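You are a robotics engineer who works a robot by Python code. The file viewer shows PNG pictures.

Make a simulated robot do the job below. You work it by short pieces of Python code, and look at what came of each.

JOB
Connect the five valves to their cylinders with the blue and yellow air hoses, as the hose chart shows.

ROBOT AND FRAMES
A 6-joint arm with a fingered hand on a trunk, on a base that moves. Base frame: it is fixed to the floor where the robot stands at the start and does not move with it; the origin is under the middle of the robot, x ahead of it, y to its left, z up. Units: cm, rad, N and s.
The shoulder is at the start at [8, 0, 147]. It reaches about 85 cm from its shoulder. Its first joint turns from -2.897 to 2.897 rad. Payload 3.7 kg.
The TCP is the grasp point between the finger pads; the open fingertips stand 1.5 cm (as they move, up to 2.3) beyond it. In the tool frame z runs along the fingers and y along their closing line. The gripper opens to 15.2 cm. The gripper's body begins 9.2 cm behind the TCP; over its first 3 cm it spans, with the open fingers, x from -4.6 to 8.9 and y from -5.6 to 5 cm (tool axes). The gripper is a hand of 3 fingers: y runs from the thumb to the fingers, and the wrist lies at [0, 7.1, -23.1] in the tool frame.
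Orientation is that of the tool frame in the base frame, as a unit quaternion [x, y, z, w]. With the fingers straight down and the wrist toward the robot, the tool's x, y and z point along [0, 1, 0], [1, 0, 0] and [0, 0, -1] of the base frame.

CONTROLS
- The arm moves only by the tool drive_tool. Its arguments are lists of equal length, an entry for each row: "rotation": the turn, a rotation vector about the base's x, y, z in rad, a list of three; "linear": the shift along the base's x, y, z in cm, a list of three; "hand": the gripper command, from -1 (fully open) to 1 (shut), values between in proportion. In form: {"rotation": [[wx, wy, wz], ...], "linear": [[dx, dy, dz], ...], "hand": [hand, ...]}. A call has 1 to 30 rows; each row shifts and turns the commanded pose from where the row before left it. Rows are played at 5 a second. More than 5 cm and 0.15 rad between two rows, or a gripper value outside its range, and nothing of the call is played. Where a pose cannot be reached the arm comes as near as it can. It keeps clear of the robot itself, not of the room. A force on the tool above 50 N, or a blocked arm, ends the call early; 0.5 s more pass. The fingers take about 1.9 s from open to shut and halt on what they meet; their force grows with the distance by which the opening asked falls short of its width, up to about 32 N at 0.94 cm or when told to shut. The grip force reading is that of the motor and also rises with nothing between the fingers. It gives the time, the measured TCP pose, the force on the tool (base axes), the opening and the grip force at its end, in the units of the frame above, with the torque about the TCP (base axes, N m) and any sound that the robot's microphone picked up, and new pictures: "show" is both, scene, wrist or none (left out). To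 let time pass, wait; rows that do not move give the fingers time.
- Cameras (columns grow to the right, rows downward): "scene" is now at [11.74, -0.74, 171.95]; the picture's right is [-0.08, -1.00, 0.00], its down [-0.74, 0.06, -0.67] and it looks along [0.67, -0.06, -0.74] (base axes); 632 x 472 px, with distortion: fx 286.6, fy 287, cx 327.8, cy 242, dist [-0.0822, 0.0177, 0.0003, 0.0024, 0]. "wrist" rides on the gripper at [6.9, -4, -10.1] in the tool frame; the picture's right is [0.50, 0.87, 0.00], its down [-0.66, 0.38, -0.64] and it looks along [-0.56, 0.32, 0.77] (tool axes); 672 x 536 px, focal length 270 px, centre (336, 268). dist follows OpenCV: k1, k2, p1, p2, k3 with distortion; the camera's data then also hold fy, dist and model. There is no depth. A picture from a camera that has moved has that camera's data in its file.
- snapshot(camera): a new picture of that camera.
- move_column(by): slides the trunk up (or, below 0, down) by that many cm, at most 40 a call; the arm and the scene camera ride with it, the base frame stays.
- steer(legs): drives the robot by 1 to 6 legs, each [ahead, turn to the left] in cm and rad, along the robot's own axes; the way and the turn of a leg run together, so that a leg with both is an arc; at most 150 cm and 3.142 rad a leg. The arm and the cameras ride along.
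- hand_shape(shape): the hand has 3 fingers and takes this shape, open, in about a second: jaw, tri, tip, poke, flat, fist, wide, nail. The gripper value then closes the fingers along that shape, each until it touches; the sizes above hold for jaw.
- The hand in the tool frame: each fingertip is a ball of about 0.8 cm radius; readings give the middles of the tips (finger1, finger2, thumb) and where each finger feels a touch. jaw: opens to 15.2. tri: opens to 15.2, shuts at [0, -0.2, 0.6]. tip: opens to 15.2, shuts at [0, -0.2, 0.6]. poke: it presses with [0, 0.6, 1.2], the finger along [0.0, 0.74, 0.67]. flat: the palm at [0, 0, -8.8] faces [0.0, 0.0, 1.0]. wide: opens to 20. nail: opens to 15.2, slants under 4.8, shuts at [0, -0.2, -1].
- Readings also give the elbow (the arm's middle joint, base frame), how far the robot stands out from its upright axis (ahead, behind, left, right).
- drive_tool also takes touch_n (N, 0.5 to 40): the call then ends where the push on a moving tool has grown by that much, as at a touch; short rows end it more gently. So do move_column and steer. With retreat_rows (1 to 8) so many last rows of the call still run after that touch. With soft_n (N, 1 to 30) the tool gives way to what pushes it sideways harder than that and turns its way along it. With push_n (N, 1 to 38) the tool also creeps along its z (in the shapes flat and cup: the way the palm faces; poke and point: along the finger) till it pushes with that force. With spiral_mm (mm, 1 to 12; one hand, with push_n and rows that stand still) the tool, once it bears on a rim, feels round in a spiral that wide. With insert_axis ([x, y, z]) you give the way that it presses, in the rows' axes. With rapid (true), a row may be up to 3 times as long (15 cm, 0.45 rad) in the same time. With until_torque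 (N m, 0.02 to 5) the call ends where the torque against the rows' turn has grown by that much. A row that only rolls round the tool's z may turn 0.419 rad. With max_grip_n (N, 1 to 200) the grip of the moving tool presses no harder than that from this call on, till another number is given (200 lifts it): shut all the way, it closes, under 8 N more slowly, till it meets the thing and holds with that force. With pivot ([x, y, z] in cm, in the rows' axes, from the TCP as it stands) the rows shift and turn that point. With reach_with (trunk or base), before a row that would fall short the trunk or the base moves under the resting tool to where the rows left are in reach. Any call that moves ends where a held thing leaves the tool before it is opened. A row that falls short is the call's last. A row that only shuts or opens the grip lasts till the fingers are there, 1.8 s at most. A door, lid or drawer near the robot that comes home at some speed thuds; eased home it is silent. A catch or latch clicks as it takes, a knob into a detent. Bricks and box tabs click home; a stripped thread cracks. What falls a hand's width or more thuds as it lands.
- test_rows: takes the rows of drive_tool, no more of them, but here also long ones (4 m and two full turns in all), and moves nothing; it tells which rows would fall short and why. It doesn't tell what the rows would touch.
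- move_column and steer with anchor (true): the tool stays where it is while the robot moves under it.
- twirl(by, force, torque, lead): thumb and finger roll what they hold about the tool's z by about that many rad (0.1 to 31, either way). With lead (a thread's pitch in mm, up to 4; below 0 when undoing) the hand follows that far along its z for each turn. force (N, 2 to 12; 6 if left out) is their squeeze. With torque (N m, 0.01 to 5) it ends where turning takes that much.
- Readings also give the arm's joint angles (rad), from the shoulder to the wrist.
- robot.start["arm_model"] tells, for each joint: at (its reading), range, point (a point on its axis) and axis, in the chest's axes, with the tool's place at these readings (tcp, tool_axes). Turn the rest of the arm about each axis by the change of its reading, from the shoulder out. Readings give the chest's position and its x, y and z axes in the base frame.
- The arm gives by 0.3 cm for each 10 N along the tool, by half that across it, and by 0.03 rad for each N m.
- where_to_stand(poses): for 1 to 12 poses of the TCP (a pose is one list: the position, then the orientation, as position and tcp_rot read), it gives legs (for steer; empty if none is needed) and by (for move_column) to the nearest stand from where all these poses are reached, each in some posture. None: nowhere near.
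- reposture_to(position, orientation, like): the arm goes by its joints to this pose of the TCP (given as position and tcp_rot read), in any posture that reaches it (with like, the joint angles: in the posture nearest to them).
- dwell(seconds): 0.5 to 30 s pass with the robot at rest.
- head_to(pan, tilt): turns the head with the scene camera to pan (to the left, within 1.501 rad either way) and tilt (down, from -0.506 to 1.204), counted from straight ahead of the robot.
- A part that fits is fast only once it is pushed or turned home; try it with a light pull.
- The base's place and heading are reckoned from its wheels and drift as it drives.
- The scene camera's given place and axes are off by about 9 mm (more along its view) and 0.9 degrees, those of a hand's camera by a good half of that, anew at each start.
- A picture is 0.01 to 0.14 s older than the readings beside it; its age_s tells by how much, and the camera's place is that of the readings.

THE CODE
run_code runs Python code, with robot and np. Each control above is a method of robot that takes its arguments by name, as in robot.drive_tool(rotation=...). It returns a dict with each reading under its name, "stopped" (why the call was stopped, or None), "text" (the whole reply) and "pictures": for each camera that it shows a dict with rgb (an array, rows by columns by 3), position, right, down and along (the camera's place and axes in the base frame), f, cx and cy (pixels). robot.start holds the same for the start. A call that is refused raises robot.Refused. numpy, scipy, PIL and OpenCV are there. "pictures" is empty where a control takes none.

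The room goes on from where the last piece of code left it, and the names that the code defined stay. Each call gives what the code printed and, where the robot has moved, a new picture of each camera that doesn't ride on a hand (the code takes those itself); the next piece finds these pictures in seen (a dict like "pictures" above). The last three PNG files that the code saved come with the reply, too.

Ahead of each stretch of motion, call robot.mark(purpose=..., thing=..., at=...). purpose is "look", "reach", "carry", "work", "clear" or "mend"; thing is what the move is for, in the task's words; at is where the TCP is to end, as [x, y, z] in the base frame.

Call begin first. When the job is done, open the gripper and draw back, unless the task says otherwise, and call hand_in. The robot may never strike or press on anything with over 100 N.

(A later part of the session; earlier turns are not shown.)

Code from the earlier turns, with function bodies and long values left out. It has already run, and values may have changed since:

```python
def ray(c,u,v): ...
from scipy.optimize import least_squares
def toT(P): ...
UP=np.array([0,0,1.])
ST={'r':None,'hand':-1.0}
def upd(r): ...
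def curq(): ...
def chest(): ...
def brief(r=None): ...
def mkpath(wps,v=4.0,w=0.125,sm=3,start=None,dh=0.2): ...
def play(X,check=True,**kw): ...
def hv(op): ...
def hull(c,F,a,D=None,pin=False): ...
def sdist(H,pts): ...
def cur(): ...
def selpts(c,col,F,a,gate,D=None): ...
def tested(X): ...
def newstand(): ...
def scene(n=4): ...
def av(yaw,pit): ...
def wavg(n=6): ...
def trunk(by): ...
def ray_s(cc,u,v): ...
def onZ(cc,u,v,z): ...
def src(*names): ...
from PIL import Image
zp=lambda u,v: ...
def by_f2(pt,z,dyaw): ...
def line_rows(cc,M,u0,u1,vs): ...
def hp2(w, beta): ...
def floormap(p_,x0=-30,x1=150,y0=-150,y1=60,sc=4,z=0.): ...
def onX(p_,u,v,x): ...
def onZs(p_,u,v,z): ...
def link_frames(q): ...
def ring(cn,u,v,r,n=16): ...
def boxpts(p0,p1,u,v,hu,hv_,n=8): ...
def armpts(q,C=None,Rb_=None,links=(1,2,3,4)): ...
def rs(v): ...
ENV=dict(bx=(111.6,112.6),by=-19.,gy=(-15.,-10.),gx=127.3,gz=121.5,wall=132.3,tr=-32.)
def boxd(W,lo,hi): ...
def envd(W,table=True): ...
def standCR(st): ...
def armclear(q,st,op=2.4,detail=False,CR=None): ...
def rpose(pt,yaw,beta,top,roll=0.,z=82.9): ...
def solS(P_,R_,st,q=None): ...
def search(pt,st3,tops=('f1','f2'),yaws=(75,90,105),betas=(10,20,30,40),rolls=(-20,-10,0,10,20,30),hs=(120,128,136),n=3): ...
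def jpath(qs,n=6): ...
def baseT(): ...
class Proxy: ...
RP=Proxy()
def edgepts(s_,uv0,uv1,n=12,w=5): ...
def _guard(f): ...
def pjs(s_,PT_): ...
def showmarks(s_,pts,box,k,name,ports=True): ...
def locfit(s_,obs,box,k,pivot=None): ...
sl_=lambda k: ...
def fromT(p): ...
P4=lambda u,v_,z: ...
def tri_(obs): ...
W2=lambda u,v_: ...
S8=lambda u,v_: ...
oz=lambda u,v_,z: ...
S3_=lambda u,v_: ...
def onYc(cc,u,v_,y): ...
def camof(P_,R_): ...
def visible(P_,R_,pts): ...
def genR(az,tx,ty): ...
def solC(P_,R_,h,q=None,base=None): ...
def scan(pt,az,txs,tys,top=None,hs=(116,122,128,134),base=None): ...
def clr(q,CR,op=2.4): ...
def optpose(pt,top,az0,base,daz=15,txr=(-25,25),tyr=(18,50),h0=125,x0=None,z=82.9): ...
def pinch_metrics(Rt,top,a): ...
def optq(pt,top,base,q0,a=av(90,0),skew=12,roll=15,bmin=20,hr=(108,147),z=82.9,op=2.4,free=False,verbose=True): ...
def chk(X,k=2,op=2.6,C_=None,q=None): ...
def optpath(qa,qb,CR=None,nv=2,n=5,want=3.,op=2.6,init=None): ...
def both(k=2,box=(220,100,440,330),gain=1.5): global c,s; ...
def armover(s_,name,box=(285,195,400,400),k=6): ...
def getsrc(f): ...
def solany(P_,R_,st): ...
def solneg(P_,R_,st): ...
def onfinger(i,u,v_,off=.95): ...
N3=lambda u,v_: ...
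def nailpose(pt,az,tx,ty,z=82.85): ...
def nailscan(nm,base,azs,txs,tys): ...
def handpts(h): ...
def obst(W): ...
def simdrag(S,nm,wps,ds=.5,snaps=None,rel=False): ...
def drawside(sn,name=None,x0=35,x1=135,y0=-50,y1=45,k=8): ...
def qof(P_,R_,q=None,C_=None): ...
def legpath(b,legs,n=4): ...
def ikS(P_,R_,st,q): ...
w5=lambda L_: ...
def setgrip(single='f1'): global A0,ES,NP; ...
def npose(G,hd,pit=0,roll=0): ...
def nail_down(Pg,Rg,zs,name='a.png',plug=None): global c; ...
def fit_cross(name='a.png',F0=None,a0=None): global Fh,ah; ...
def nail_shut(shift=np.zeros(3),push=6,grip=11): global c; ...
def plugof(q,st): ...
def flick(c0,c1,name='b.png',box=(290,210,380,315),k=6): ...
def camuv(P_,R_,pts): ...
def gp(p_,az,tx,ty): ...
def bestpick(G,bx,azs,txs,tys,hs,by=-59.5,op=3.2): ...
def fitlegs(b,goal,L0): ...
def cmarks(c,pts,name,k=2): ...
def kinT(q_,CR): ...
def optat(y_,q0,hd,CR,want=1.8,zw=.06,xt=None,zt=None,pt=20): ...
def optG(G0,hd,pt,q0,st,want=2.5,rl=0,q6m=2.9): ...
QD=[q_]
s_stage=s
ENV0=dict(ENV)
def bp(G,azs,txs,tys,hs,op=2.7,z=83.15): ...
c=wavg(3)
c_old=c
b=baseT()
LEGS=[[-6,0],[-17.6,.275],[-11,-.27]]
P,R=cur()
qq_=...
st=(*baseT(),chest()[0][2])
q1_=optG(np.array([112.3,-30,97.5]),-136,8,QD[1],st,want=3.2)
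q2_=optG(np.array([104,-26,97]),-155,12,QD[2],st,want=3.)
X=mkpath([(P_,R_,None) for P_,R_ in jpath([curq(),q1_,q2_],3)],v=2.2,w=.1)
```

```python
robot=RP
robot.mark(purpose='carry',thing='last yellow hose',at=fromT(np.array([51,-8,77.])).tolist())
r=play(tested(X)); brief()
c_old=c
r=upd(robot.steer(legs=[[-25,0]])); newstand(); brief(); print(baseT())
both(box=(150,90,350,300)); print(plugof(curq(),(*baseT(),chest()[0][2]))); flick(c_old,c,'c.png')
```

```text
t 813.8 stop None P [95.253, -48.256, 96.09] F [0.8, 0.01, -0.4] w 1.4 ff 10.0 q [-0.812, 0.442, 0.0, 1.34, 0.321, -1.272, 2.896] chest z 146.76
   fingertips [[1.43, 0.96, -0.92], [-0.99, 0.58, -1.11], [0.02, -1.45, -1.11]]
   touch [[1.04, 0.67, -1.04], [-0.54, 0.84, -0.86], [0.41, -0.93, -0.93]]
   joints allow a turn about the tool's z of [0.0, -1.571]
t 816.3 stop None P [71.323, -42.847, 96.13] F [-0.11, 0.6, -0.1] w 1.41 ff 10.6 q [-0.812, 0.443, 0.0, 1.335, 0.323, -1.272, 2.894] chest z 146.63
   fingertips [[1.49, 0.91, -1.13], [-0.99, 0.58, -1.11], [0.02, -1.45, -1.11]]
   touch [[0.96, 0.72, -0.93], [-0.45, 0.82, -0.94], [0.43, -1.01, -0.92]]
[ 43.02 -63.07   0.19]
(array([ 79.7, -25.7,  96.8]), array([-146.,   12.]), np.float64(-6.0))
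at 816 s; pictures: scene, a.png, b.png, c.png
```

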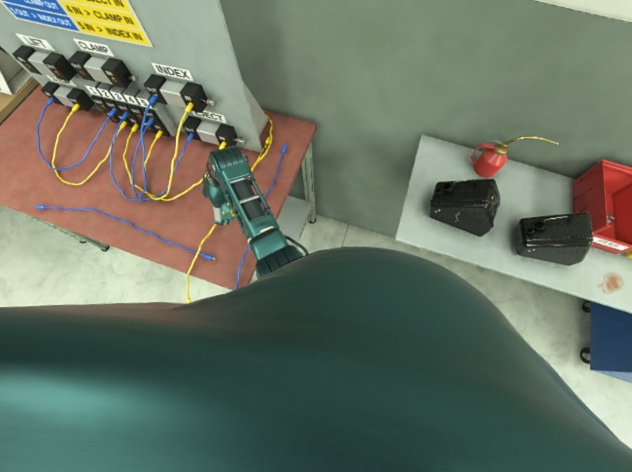

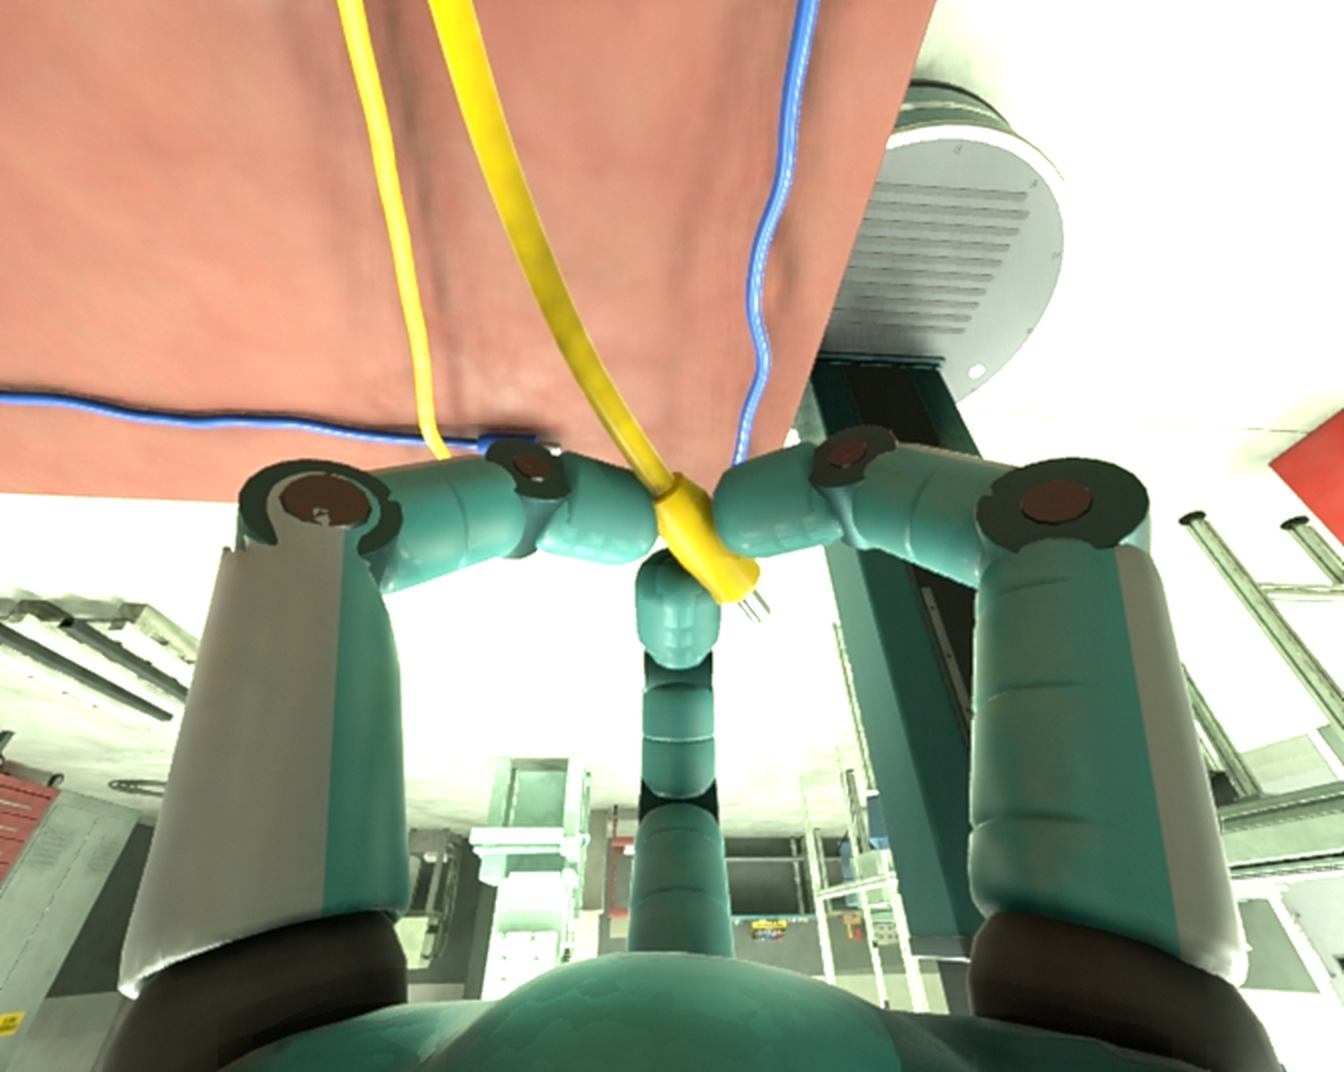

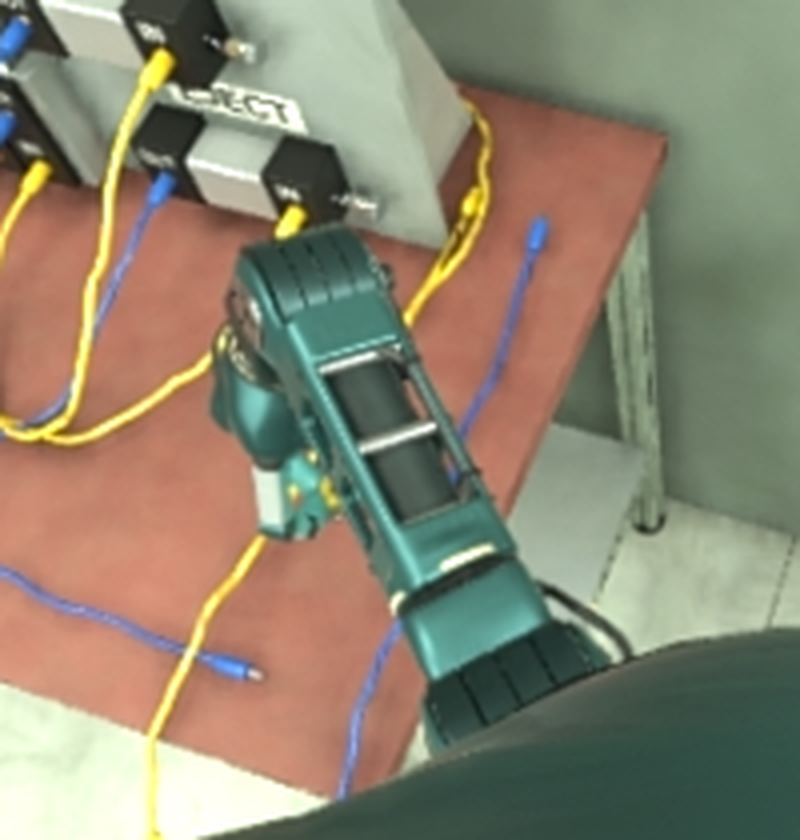

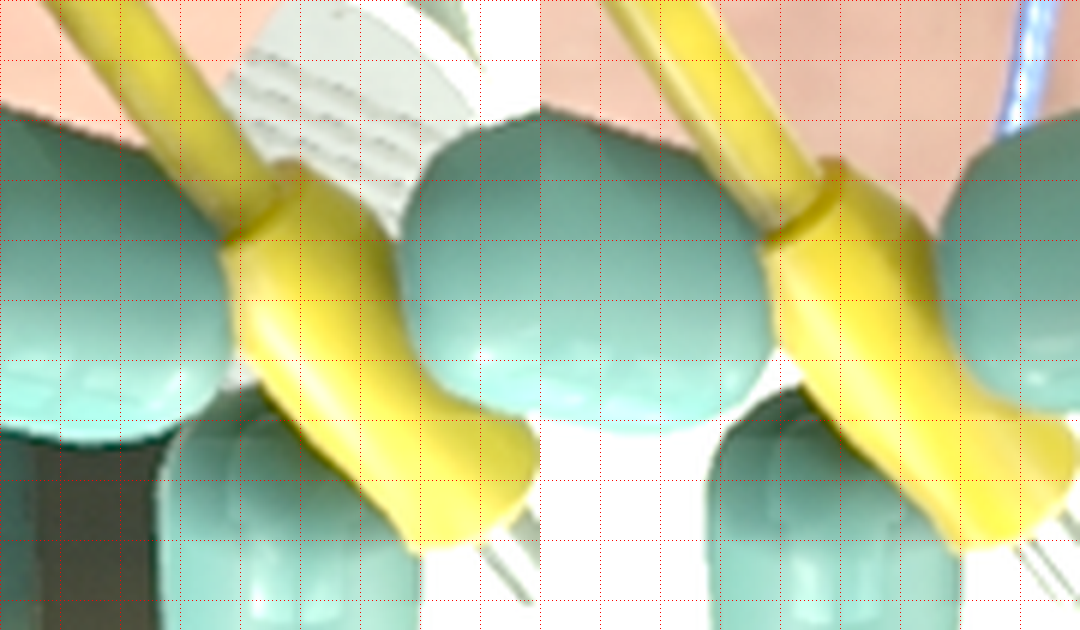

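```python
robot=RP
st=(*baseT(),chest()[0][2])
q1_=optG(np.array([78,-17,100]),-160,15,curq(),st); q2_=optG(np.array([76,-9.5,98]),-160,12,q1_,st)
X=mkpath([(P_,R_,None) for P_,R_ in jpath([curq(),q1_,q2_],3)],v=2.4,w=.1); qs=chk(X,2,2.)
for bx,tz in [(20,146.6),(20,125),(20,120),(16,120)]:
    print(bx,tz); optG(np.array([51.3,-7,77. if tz<140 else 96]),-160,-22 if tz<140 else 0,q2_,(bx,st[1],st[2],tz))
```

```text
[-0.96  0.75  0.91  0.3  -1.22  2.9 ] (array([ 78., -17., 100.]), array([-139.,   16.]), np.float64(-3.0)) hand-cyl 13.0
[-1.    0.88  0.5   0.49 -0.79  2.9 ] (array([76. , -9.5, 98. ]), array([-144.,   12.]), np.float64(-16.0)) hand-cyl 14.2
0 [-0.81  0.45  1.33  0.32 -1.27  2.89] 0.0 [ 79.3 -25.5  96. ] hand-cyl 13.7
2 [-0.85  0.51  1.24  0.32 -1.27  2.9 ] 0.0 [ 79.  -23.4  96.6] hand-cyl 12.7
4 [-0.92  0.66  1.04  0.3  -1.24  2.9 ] 0.0 [ 78.2 -19.3  98. ] hand-cyl 12.2
6 [-0.96  0.76  0.84  0.33 -1.14  2.91] 0.0 [ 77.  -15.4  98.5] hand-cyl 13.2
8 [-0.99  0.83  0.64  0.43 -0.92  2.91] 0.0 [ 75.9 -11.3  97.7] hand-cyl 13.8
10 [-1.    0.88  0.5   0.49 -0.79  2.9 ] 0.0 [75.4 -9.2 97.2] hand-cyl 14.2
10 [-1.    0.88  0.5   0.49 -0.79  2.9 ] 0.0 [75.4 -9.2 97.2] hand-cyl 14.2
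20 146.6
[-1.07  0.76  0.64  0.46 -0.61  2.9 ] (array([51.3, -7. , 96. ]), array([-144.,    1.]), np.float64(-17.0)) cam-table 20.2
20 125
[-1.13  0.43  1.16  0.34 -0.37  2.9 ] (array([51.3, -7. , 77. ]), array([-147.,  -23.]), np.float64(-23.0)) cam-table 3.0
20 120
[-1.11  0.42  1.35  0.35 -0.55  2.9 ] (array([51.3, -7. , 77. ]), array([-144.,  -23.]), np.float64(-23.0)) cam-table 3.0
16 120
[-1.06  0.5   1.25  0.31 -0.56  2.9 ] (array([51.3, -7. , 77. ]), array([-146.,  -23.]), np.float64(-20.0)) cam-table 3.3
at 816 s; pictures: none, as the robot has not moved
```

```python
robot=RP
q2_=optG(np.array([76,-10.3,98]),-160,12,q1_,st)
X=mkpath([(P_,R_,None) for P_,R_ in jpath([curq(),q1_,q2_],3)],v=2.4,w=.1)
r=play(tested(X)); c_old=c
r=upd(robot.steer(legs=[[-22.5,0]])); newstand(); brief(); print(baseT())
both(box=(150,50,350,260)); print(plugof(curq(),(*baseT(),chest()[0][2]))); flick(c_old,c,'c.png')
```

```text
[-1.    0.89  0.5   0.46 -0.83  2.9 ] (array([ 76. , -10.3,  98. ]), array([-143.,   13.]), np.float64(-14.0)) hand-cyl 14.3
t 821.0 stop None P [49.525, -22.146, 97.32] F [0.19, 0.4, 0.0] w 1.41 ff 10.4 q [-1.004, 0.887, 0.0, 0.499, 0.454, -0.831, 2.899] chest z 146.81
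   fingertips [[1.6, 0.91, -1.17], [-1.0, 0.61, -1.17], [0.02, -1.45, -1.11]]
   touch [[1.12, 0.75, -1.01], [-0.49, 0.84, -1.04], [0.42, -0.85, -0.86]]
[ 20.84 -63.46  -0.04]
(array([ 54. , -10.9,  98.1]), array([-143.,   13.]), np.float64(-14.0))
at 821 s; pictures: scene, a.png, b.png, c.png
```

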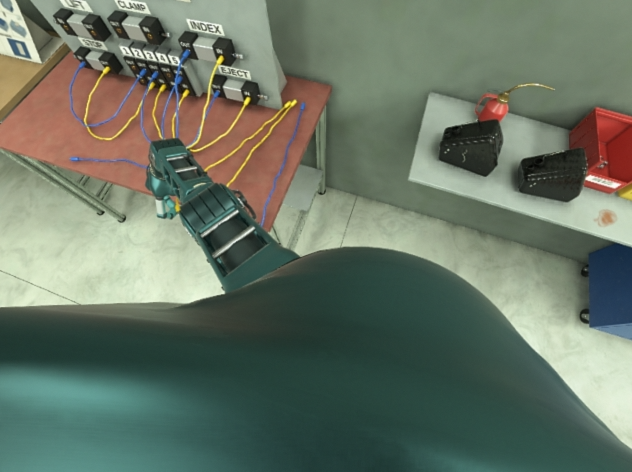

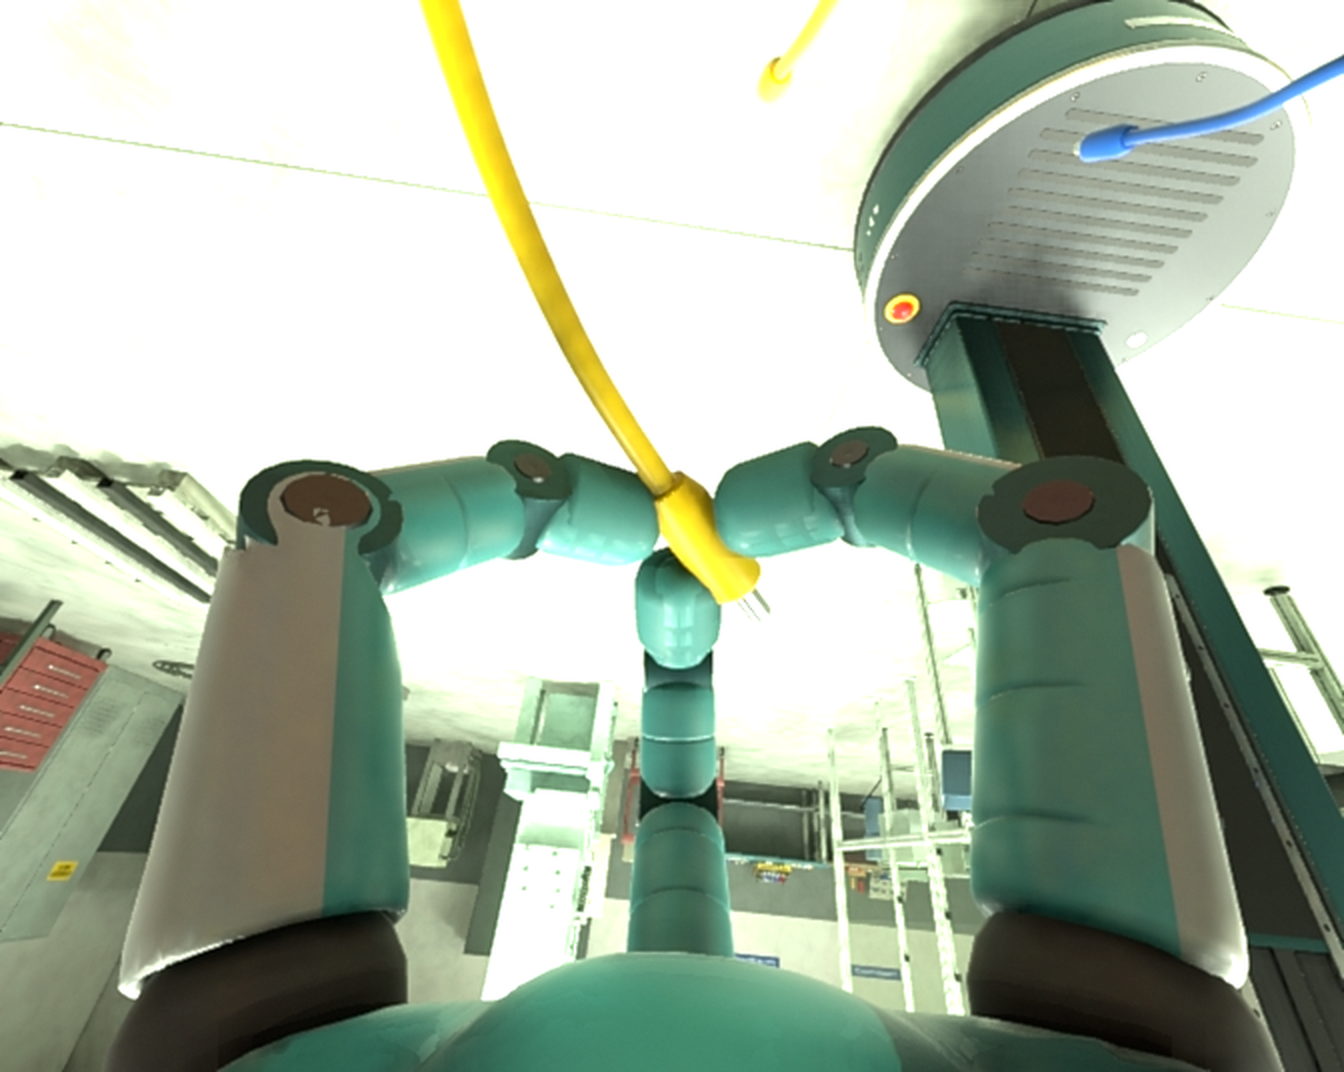

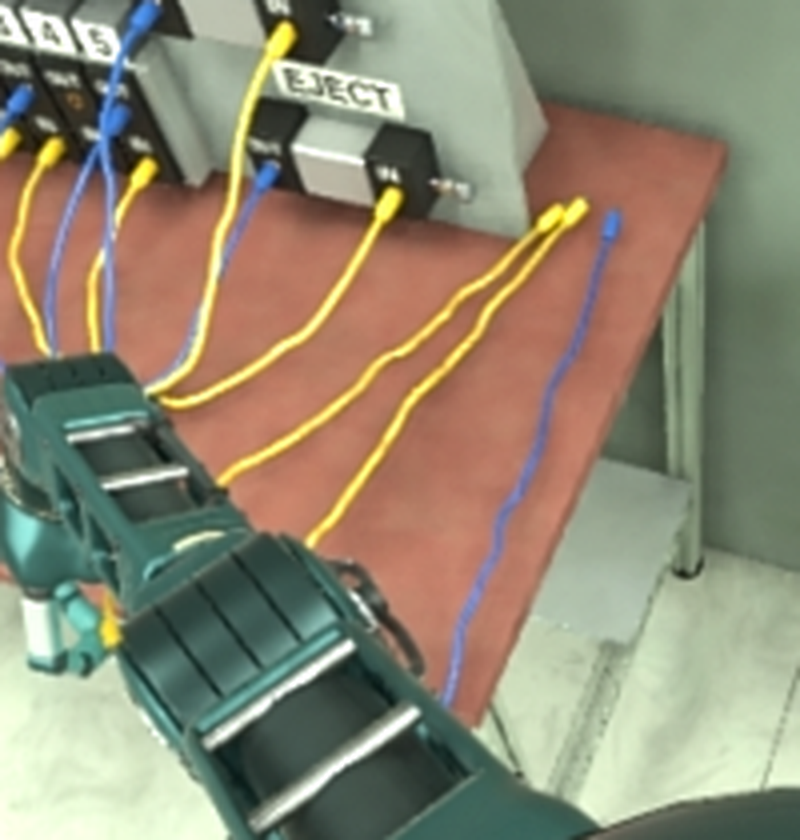

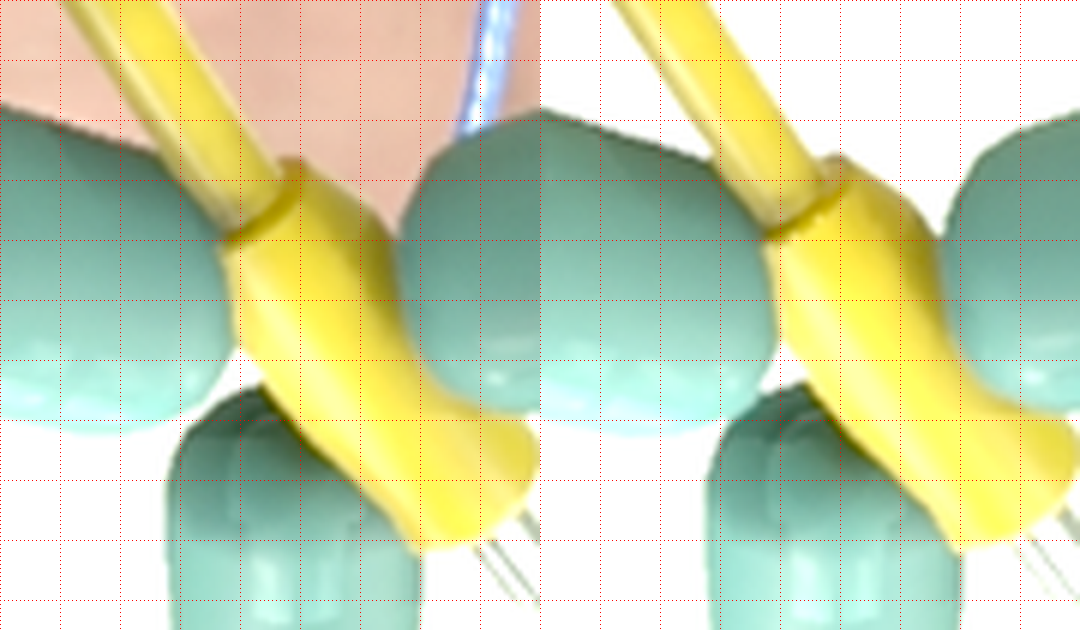

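```python
robot=RP
r=trunk(-14.5)
st=(*baseT(),chest()[0][2])
q1_=optG(np.array([53,-7,82.]),-160,-5,curq(),st); q2_=optG(np.array([51.8,-6.3,78.]),-160,-18,q1_,st)
X=mkpath([(P_,R_,None) for P_,R_ in jpath([curq(),q1_,q2_],3)],v=2.,w=.1); qs=chk(X,2,2.)
assert min(min(clr(q_,chest(),2.).values()) for q_ in qs)>2
r=play(tested(X)); brief()
both(box=(120,50,350,280))
```

```text
t 823.6 stop None P [49.514, -22.077, 82.76] F [-0.0, 0.2, 0.5] w 1.4 ff 10.1 q [-1.004, 0.89, 0.0, 0.494, 0.456, -0.827, 2.899] chest z 132.4
   fingertips [[1.6, 0.91, -1.17], [-1.0, 0.61, -1.17], [0.02, -1.45, -1.11]]
   touch [[1.0, 0.73, -1.03], [-0.55, 0.79, -0.84], [0.45, -0.84, -0.8]]
[-1.08  0.68  0.77  0.44 -0.54  2.9 ] (array([53., -7., 82.]), array([-145.,   -5.]), np.float64(-19.0)) cam-table 6.7
[-1.17  0.72  0.51  0.28 -0.25  2.9 ] (array([51.8, -6.3, 78. ]), array([-142.,  -13.]), np.float64(-12.0)) cam-table 4.3
0 [-1.01  0.9   0.47  0.46 -0.82  2.89] 0.0 [ 53.3 -10.2  82.8] cam-table 6.6
2 [-1.02  0.82  0.59  0.45 -0.76  2.9 ] 0.0 [53.2 -9.  82.2] cam-table 6.6
4 [-1.07  0.71  0.72  0.43 -0.59  2.91] 0.0 [52.7 -6.9 81.2] cam-table 6.5
6 [-1.13  0.69  0.65  0.35 -0.39  2.9 ] 0.0 [52.  -5.9 78.8] cam-table 5.3
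8 [-1.17  0.72  0.52  0.28 -0.25  2.9 ] 0.0 [51.4 -5.6 77.2] cam-table 4.3
8 [-1.17  0.72  0.52  0.28 -0.25  2.9 ] 0.0 [51.4 -5.6 77.2] cam-table 4.3
t 825.7 stop None P [48.706, -17.278, 77.05] F [-0.5, 0.19, 0.1] w 1.4 ff 9.8 q [-1.169, 0.703, 0.0, 0.555, 0.262, -0.278, 2.916] chest z 132.39
   fingertips [[1.6, 0.91, -1.17], [-1.0, 0.61, -1.17], [0.02, -1.45, -1.11]]
   touch [[1.12, 0.75, -1.05], [-0.39, 0.7, -0.93], [0.42, -0.88, -0.78]]
   joints allow a turn about the tool's z of [0.0, 0.0]
at 826 s; pictures: scene, a.png, b.png
```

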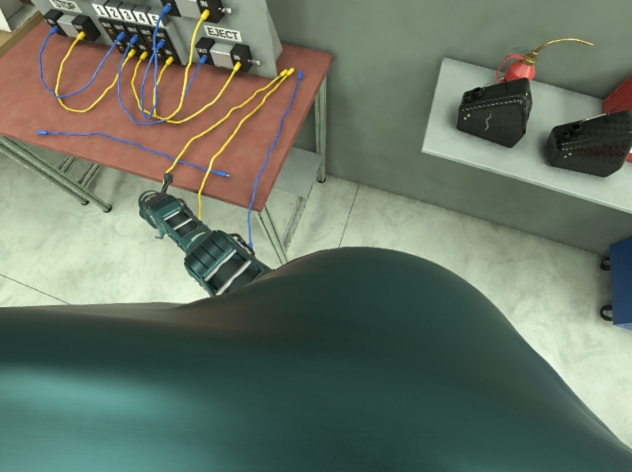

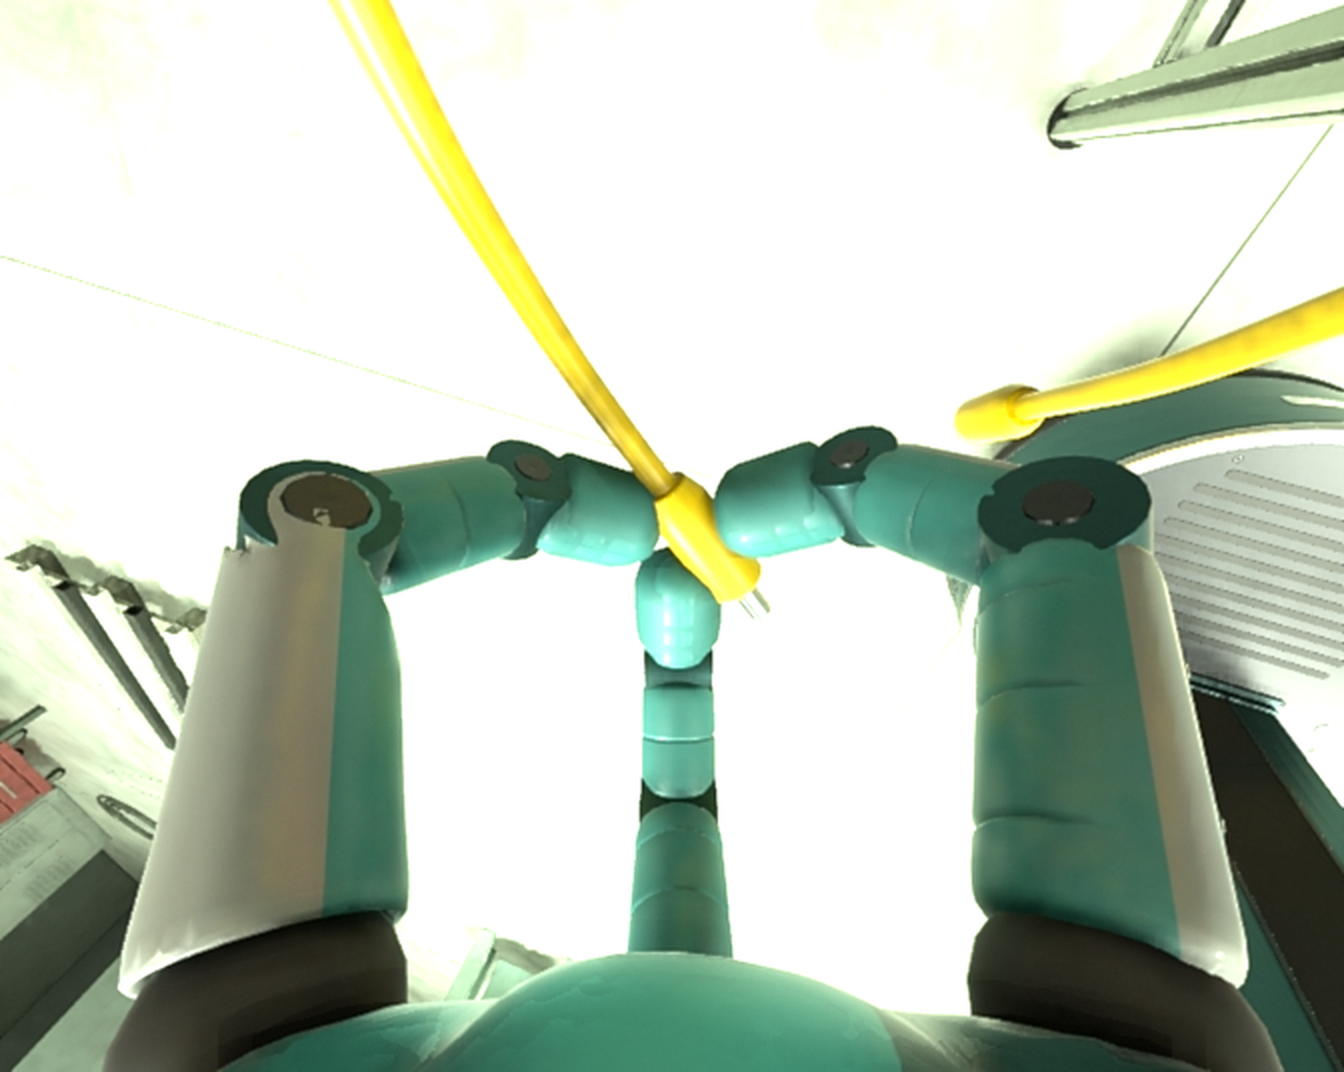

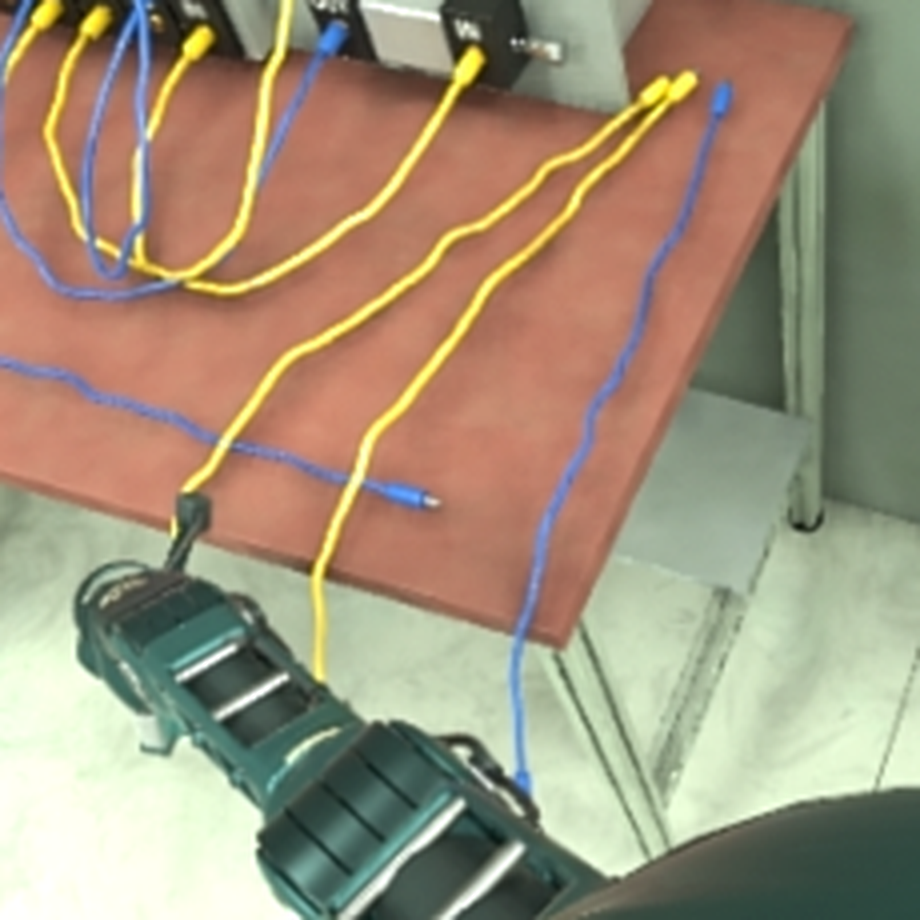

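```python
robot=RP
P,R=cur()
robot.mark(purpose='clear',thing='last yellow hose',at=(P+10*UP).tolist())
r=upd(robot.drive_tool(rotation=[[0,0,0]]*4,linear=[[0,0,0]]*4,hand=[hv(3.2)]*4)); ST['hand']=hv(3.2); brief()
c=wavg(3); c_Ya=c; Image.fromarray(c['rgb']).resize((1008,804),Image.LANCZOS).save('c.png')
ENV.update(ENV0)
```

```text
t 827.4 stop None P [48.726, -17.297, 77.01] F [-0.49, -0.41, -0.2] w 3.25 ff 0.2 q [-1.169, 0.707, 0.0, 0.548, 0.267, -0.274, 2.911] chest z 132.39
   mean force [-0.02, -0.03, 0.06]
   fingertips [[2.12, 1.2, -0.97], [-2.08, 1.19, -0.9], [0.02, -2.42, -1.07]]
   joints allow a turn about the tool's z of [0.0, 0.0]
at 828 s; pictures: scene, c.png
```

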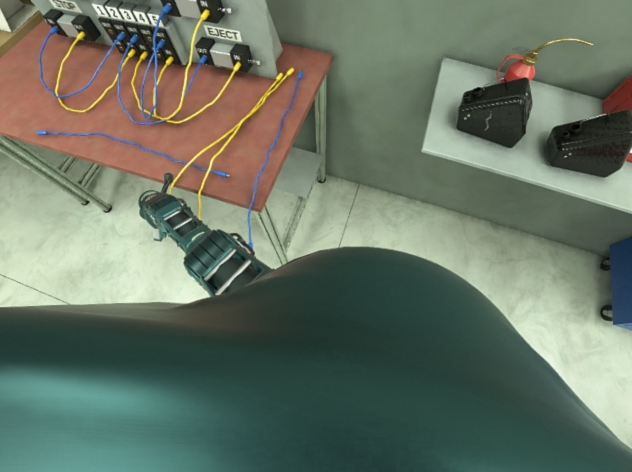

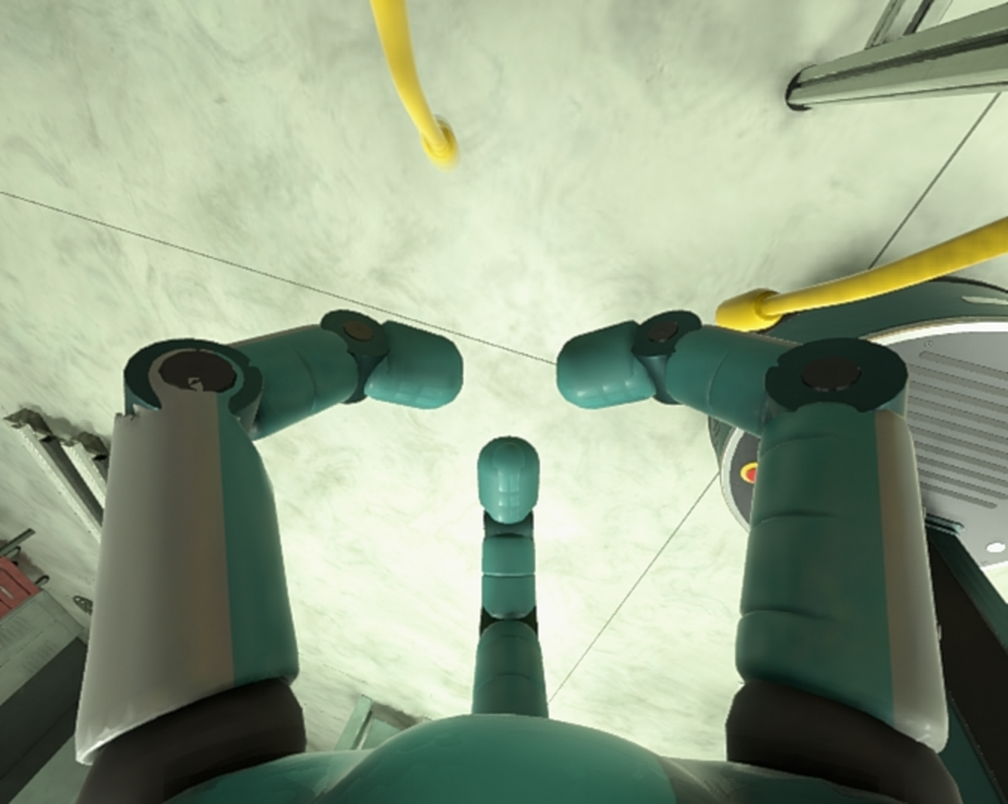

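```python
robot=RP
r=trunk(12)
c=wavg(3); c_Ya2=c; Image.fromarray(c['rgb']).resize((1344,1072),Image.LANCZOS).save('a.png')
Image.fromarray(c_Ya['rgb']).resize((1344,1072),Image.LANCZOS).save('c.png')
s=scene(6); Image.fromarray(s['rgb']).crop((140,70,340,270)).resize((1200,1200),Image.LANCZOS).save('b.png')
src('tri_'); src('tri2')
```

```text
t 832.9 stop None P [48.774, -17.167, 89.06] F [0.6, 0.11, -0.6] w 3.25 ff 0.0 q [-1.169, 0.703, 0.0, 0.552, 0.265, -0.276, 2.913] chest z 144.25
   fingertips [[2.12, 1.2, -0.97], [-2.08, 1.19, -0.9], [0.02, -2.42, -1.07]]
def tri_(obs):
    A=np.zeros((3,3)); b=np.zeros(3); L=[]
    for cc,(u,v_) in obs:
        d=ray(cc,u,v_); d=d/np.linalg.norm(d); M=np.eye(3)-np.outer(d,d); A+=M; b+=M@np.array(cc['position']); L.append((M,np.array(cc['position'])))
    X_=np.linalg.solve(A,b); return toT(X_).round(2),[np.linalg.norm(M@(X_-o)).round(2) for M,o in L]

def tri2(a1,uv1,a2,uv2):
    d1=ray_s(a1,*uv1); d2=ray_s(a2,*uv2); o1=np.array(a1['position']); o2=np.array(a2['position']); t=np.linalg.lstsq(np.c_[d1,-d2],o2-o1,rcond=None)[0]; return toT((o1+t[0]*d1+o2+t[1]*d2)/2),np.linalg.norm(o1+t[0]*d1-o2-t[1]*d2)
at 833 s; pictures: scene, a.png, c.png, b.png
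```

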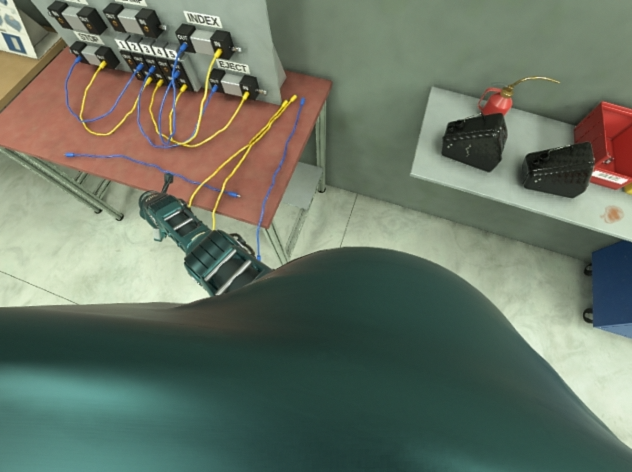

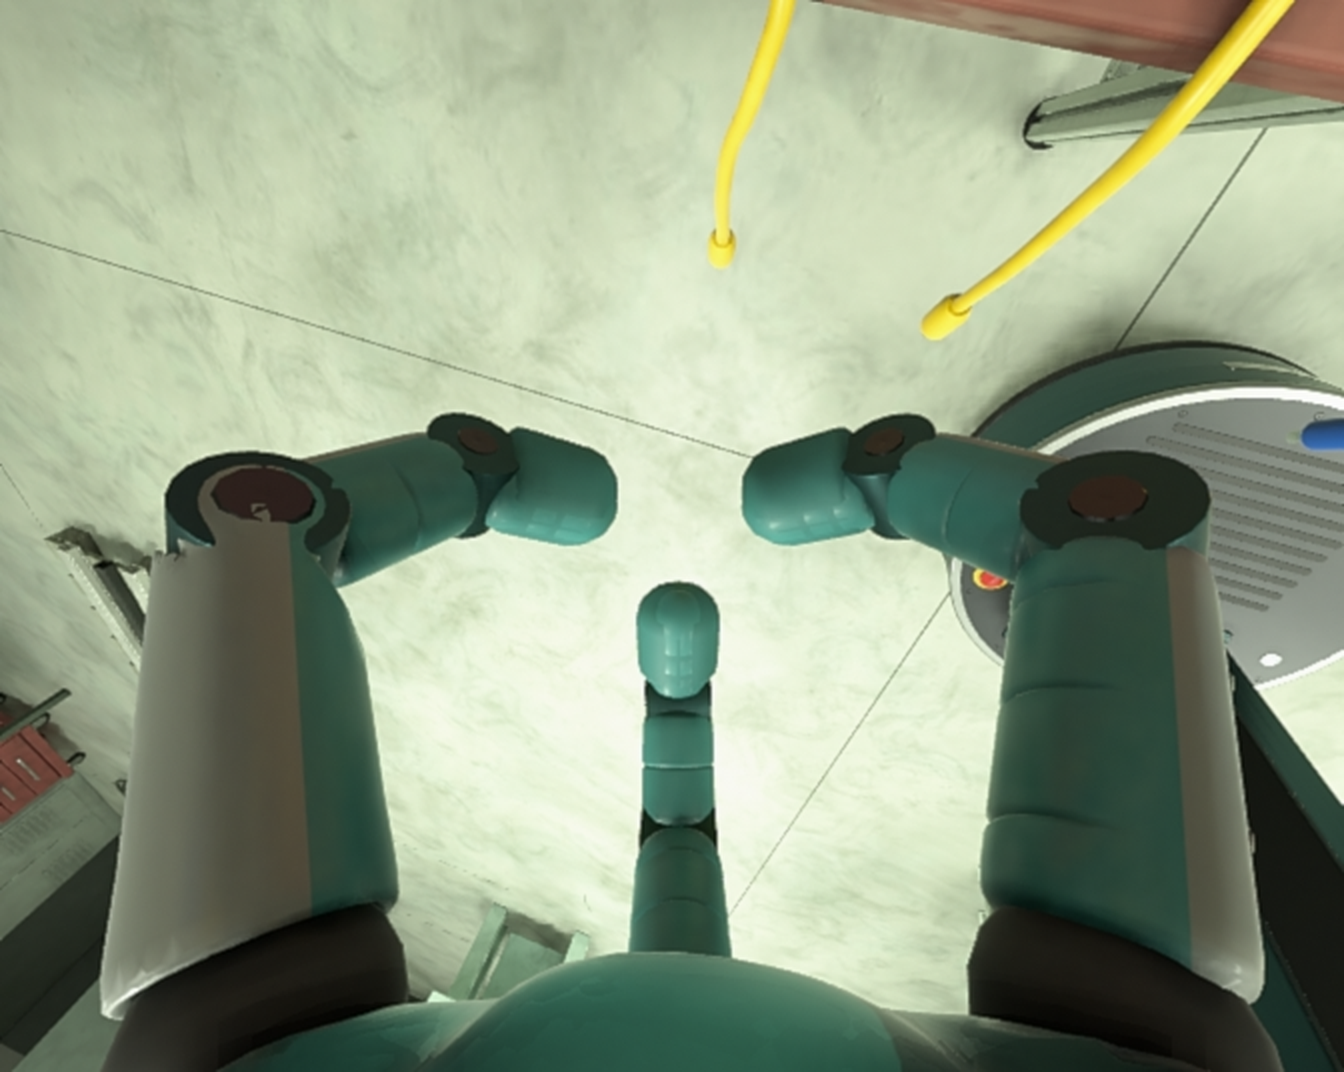

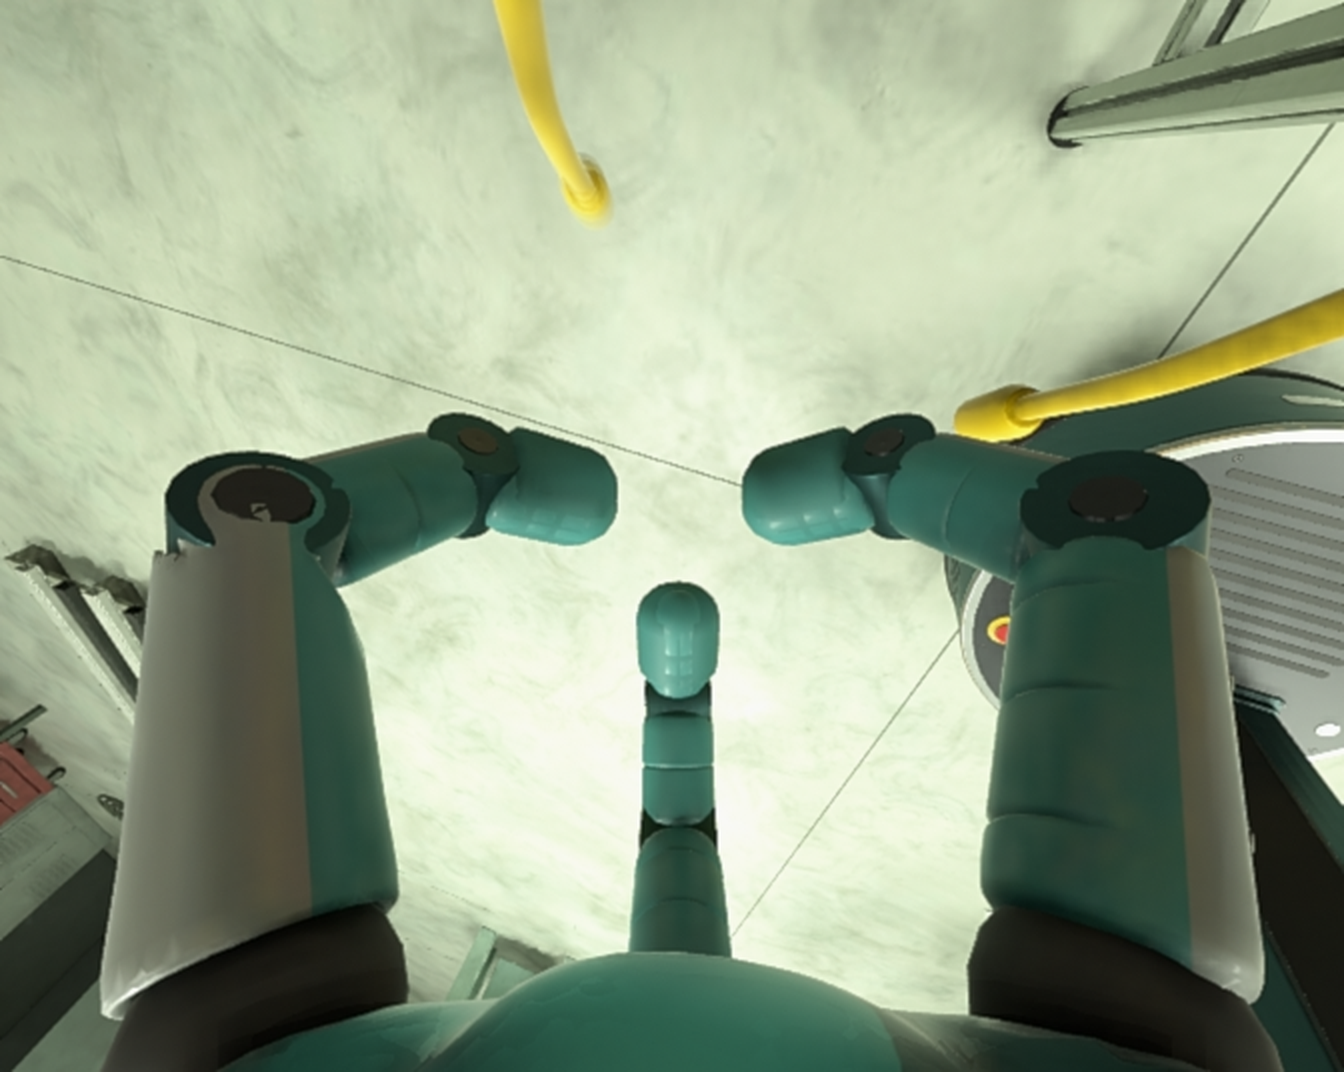

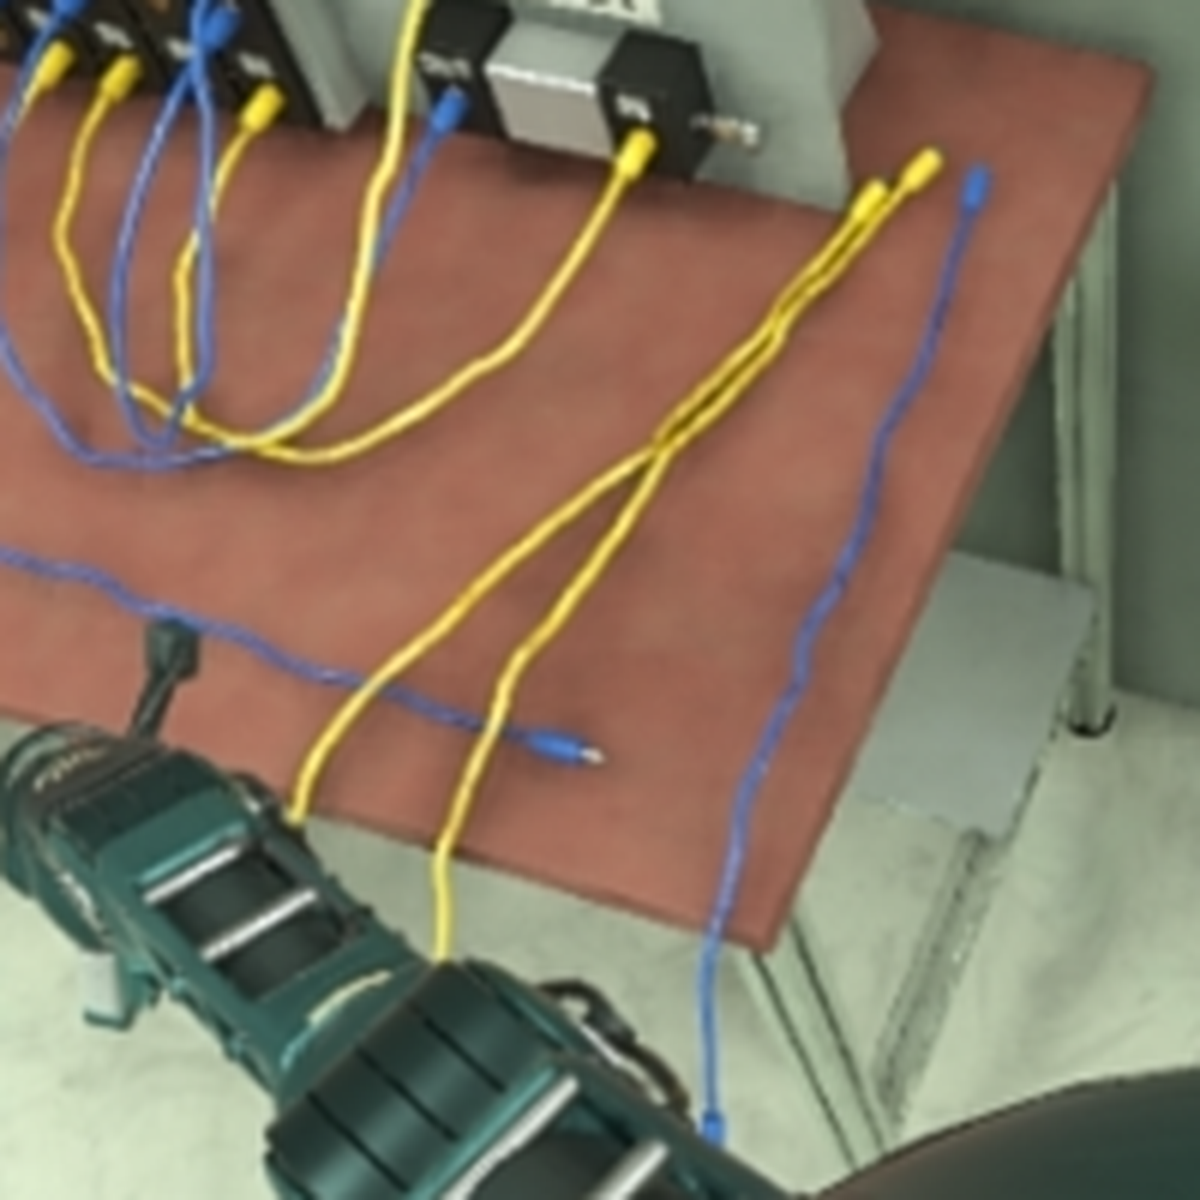

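```python
robot=RP
h=lambda u,v:(u/2-.25,v/2-.25)
def fit2(cams,col,F0,hd,pit,name=None,boxes=None):
    v=np.r_[F0,np.radians([hd,pit])]; un=lambda v:(fromT(v[:3]),fromT(av(*np.degrees(v[3:]))))
    for g in (6,4,3,2):
        qs_=[selpts(cc,col,*un(v),g) for cc in cams]
        v=least_squares(lambda v:np.concatenate([sdist(hull(cc,*un(v))[1],q_) for cc,q_ in zip(cams,qs_) if len(q_)]),v,loss='soft_l1',f_scale=.6).x
    print(v[:3].round(2),np.degrees(v[3:]).round(0),[len(q_) for q_ in qs_]); return un(v)
ra=tri_([(c_Ya,h(585,193)),(c_Ya2,h(722,243))]); fa=tri_([(c_Ya,h(592,203)),(c_Ya2,h(720,259))]); print(ra,fa)
rb=tri_([(c_Ya,h(1022,408)),(c_Ya2,h(957,304))]); fb=tri_([(c_Ya,h(975,420)),(c_Ya2,h(932,328))]); print(rb,fb)
DYb=fit2([c_Ya,c_Ya2],'Y',rb[0]+2.86*av(-170,-50),-170,-50)
DYa=fit2([c_Ya,c_Ya2],'Y',ra[0]+2.86*av(180,-60),180,-60)
```

```text
(array([56.46, -3.61, 78.82]), [np.float64(0.92), np.float64(0.92)]) (array([56.24, -3.83, 79.3 ]), [np.float64(1.11), np.float64(1.11)])
(array([ 54.55, -12.38,  73.39]), [np.float64(0.01), np.float64(0.01)]) (array([ 52.95, -12.48,  70.24]), [np.float64(0.09), np.float64(0.09)])
[ 53.02 -12.62  70.09] [-177.  -65.] [37, 67]
[54.56 -3.05 75.51] [185.  -1.] [7, 53]
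at 833 s; pictures: none, as the robot has not moved
```

```python
robot=RP
def tri3(obs):
    A=np.zeros((3,3)); b_=np.zeros(3); L=[]
    for cc,(u,v_) in obs:
        d=ray_s(cc,u,v_) if 'dist' in cc else ray(cc,u,v_); d=d/np.linalg.norm(d); M=np.eye(3)-np.outer(d,d); A+=M; b_+=M@np.array(cc['position']); L.append((M,np.array(cc['position'])))
    X_=np.linalg.solve(A,b_); return toT(X_).round(1),[np.linalg.norm(M@(X_-o)).round(2) for M,o in L]
print('Bc front',tri3([(c_Ya2,h(1305,437)),(s_stage,(150+574/5-.5,50+1016/5-.5))]))
print('Yb rear check',pjs(s_stage,toT(DYb[0]-2.86*DYb[1])), (150+347/5,50+895/5))
for z_ in (68,70,72):
    F0=onZ(c_Ya2,*h(720,259),z_); DYa=fit2([c_Ya2],'Y',F0,180,-68)
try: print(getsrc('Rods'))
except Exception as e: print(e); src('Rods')
```

```text
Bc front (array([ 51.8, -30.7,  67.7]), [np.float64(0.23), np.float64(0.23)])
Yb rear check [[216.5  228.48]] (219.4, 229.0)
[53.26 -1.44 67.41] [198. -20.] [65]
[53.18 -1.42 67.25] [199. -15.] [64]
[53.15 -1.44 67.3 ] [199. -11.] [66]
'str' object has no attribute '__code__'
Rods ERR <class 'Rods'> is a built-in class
at 833 s; pictures: none, as the robot has not moved
```

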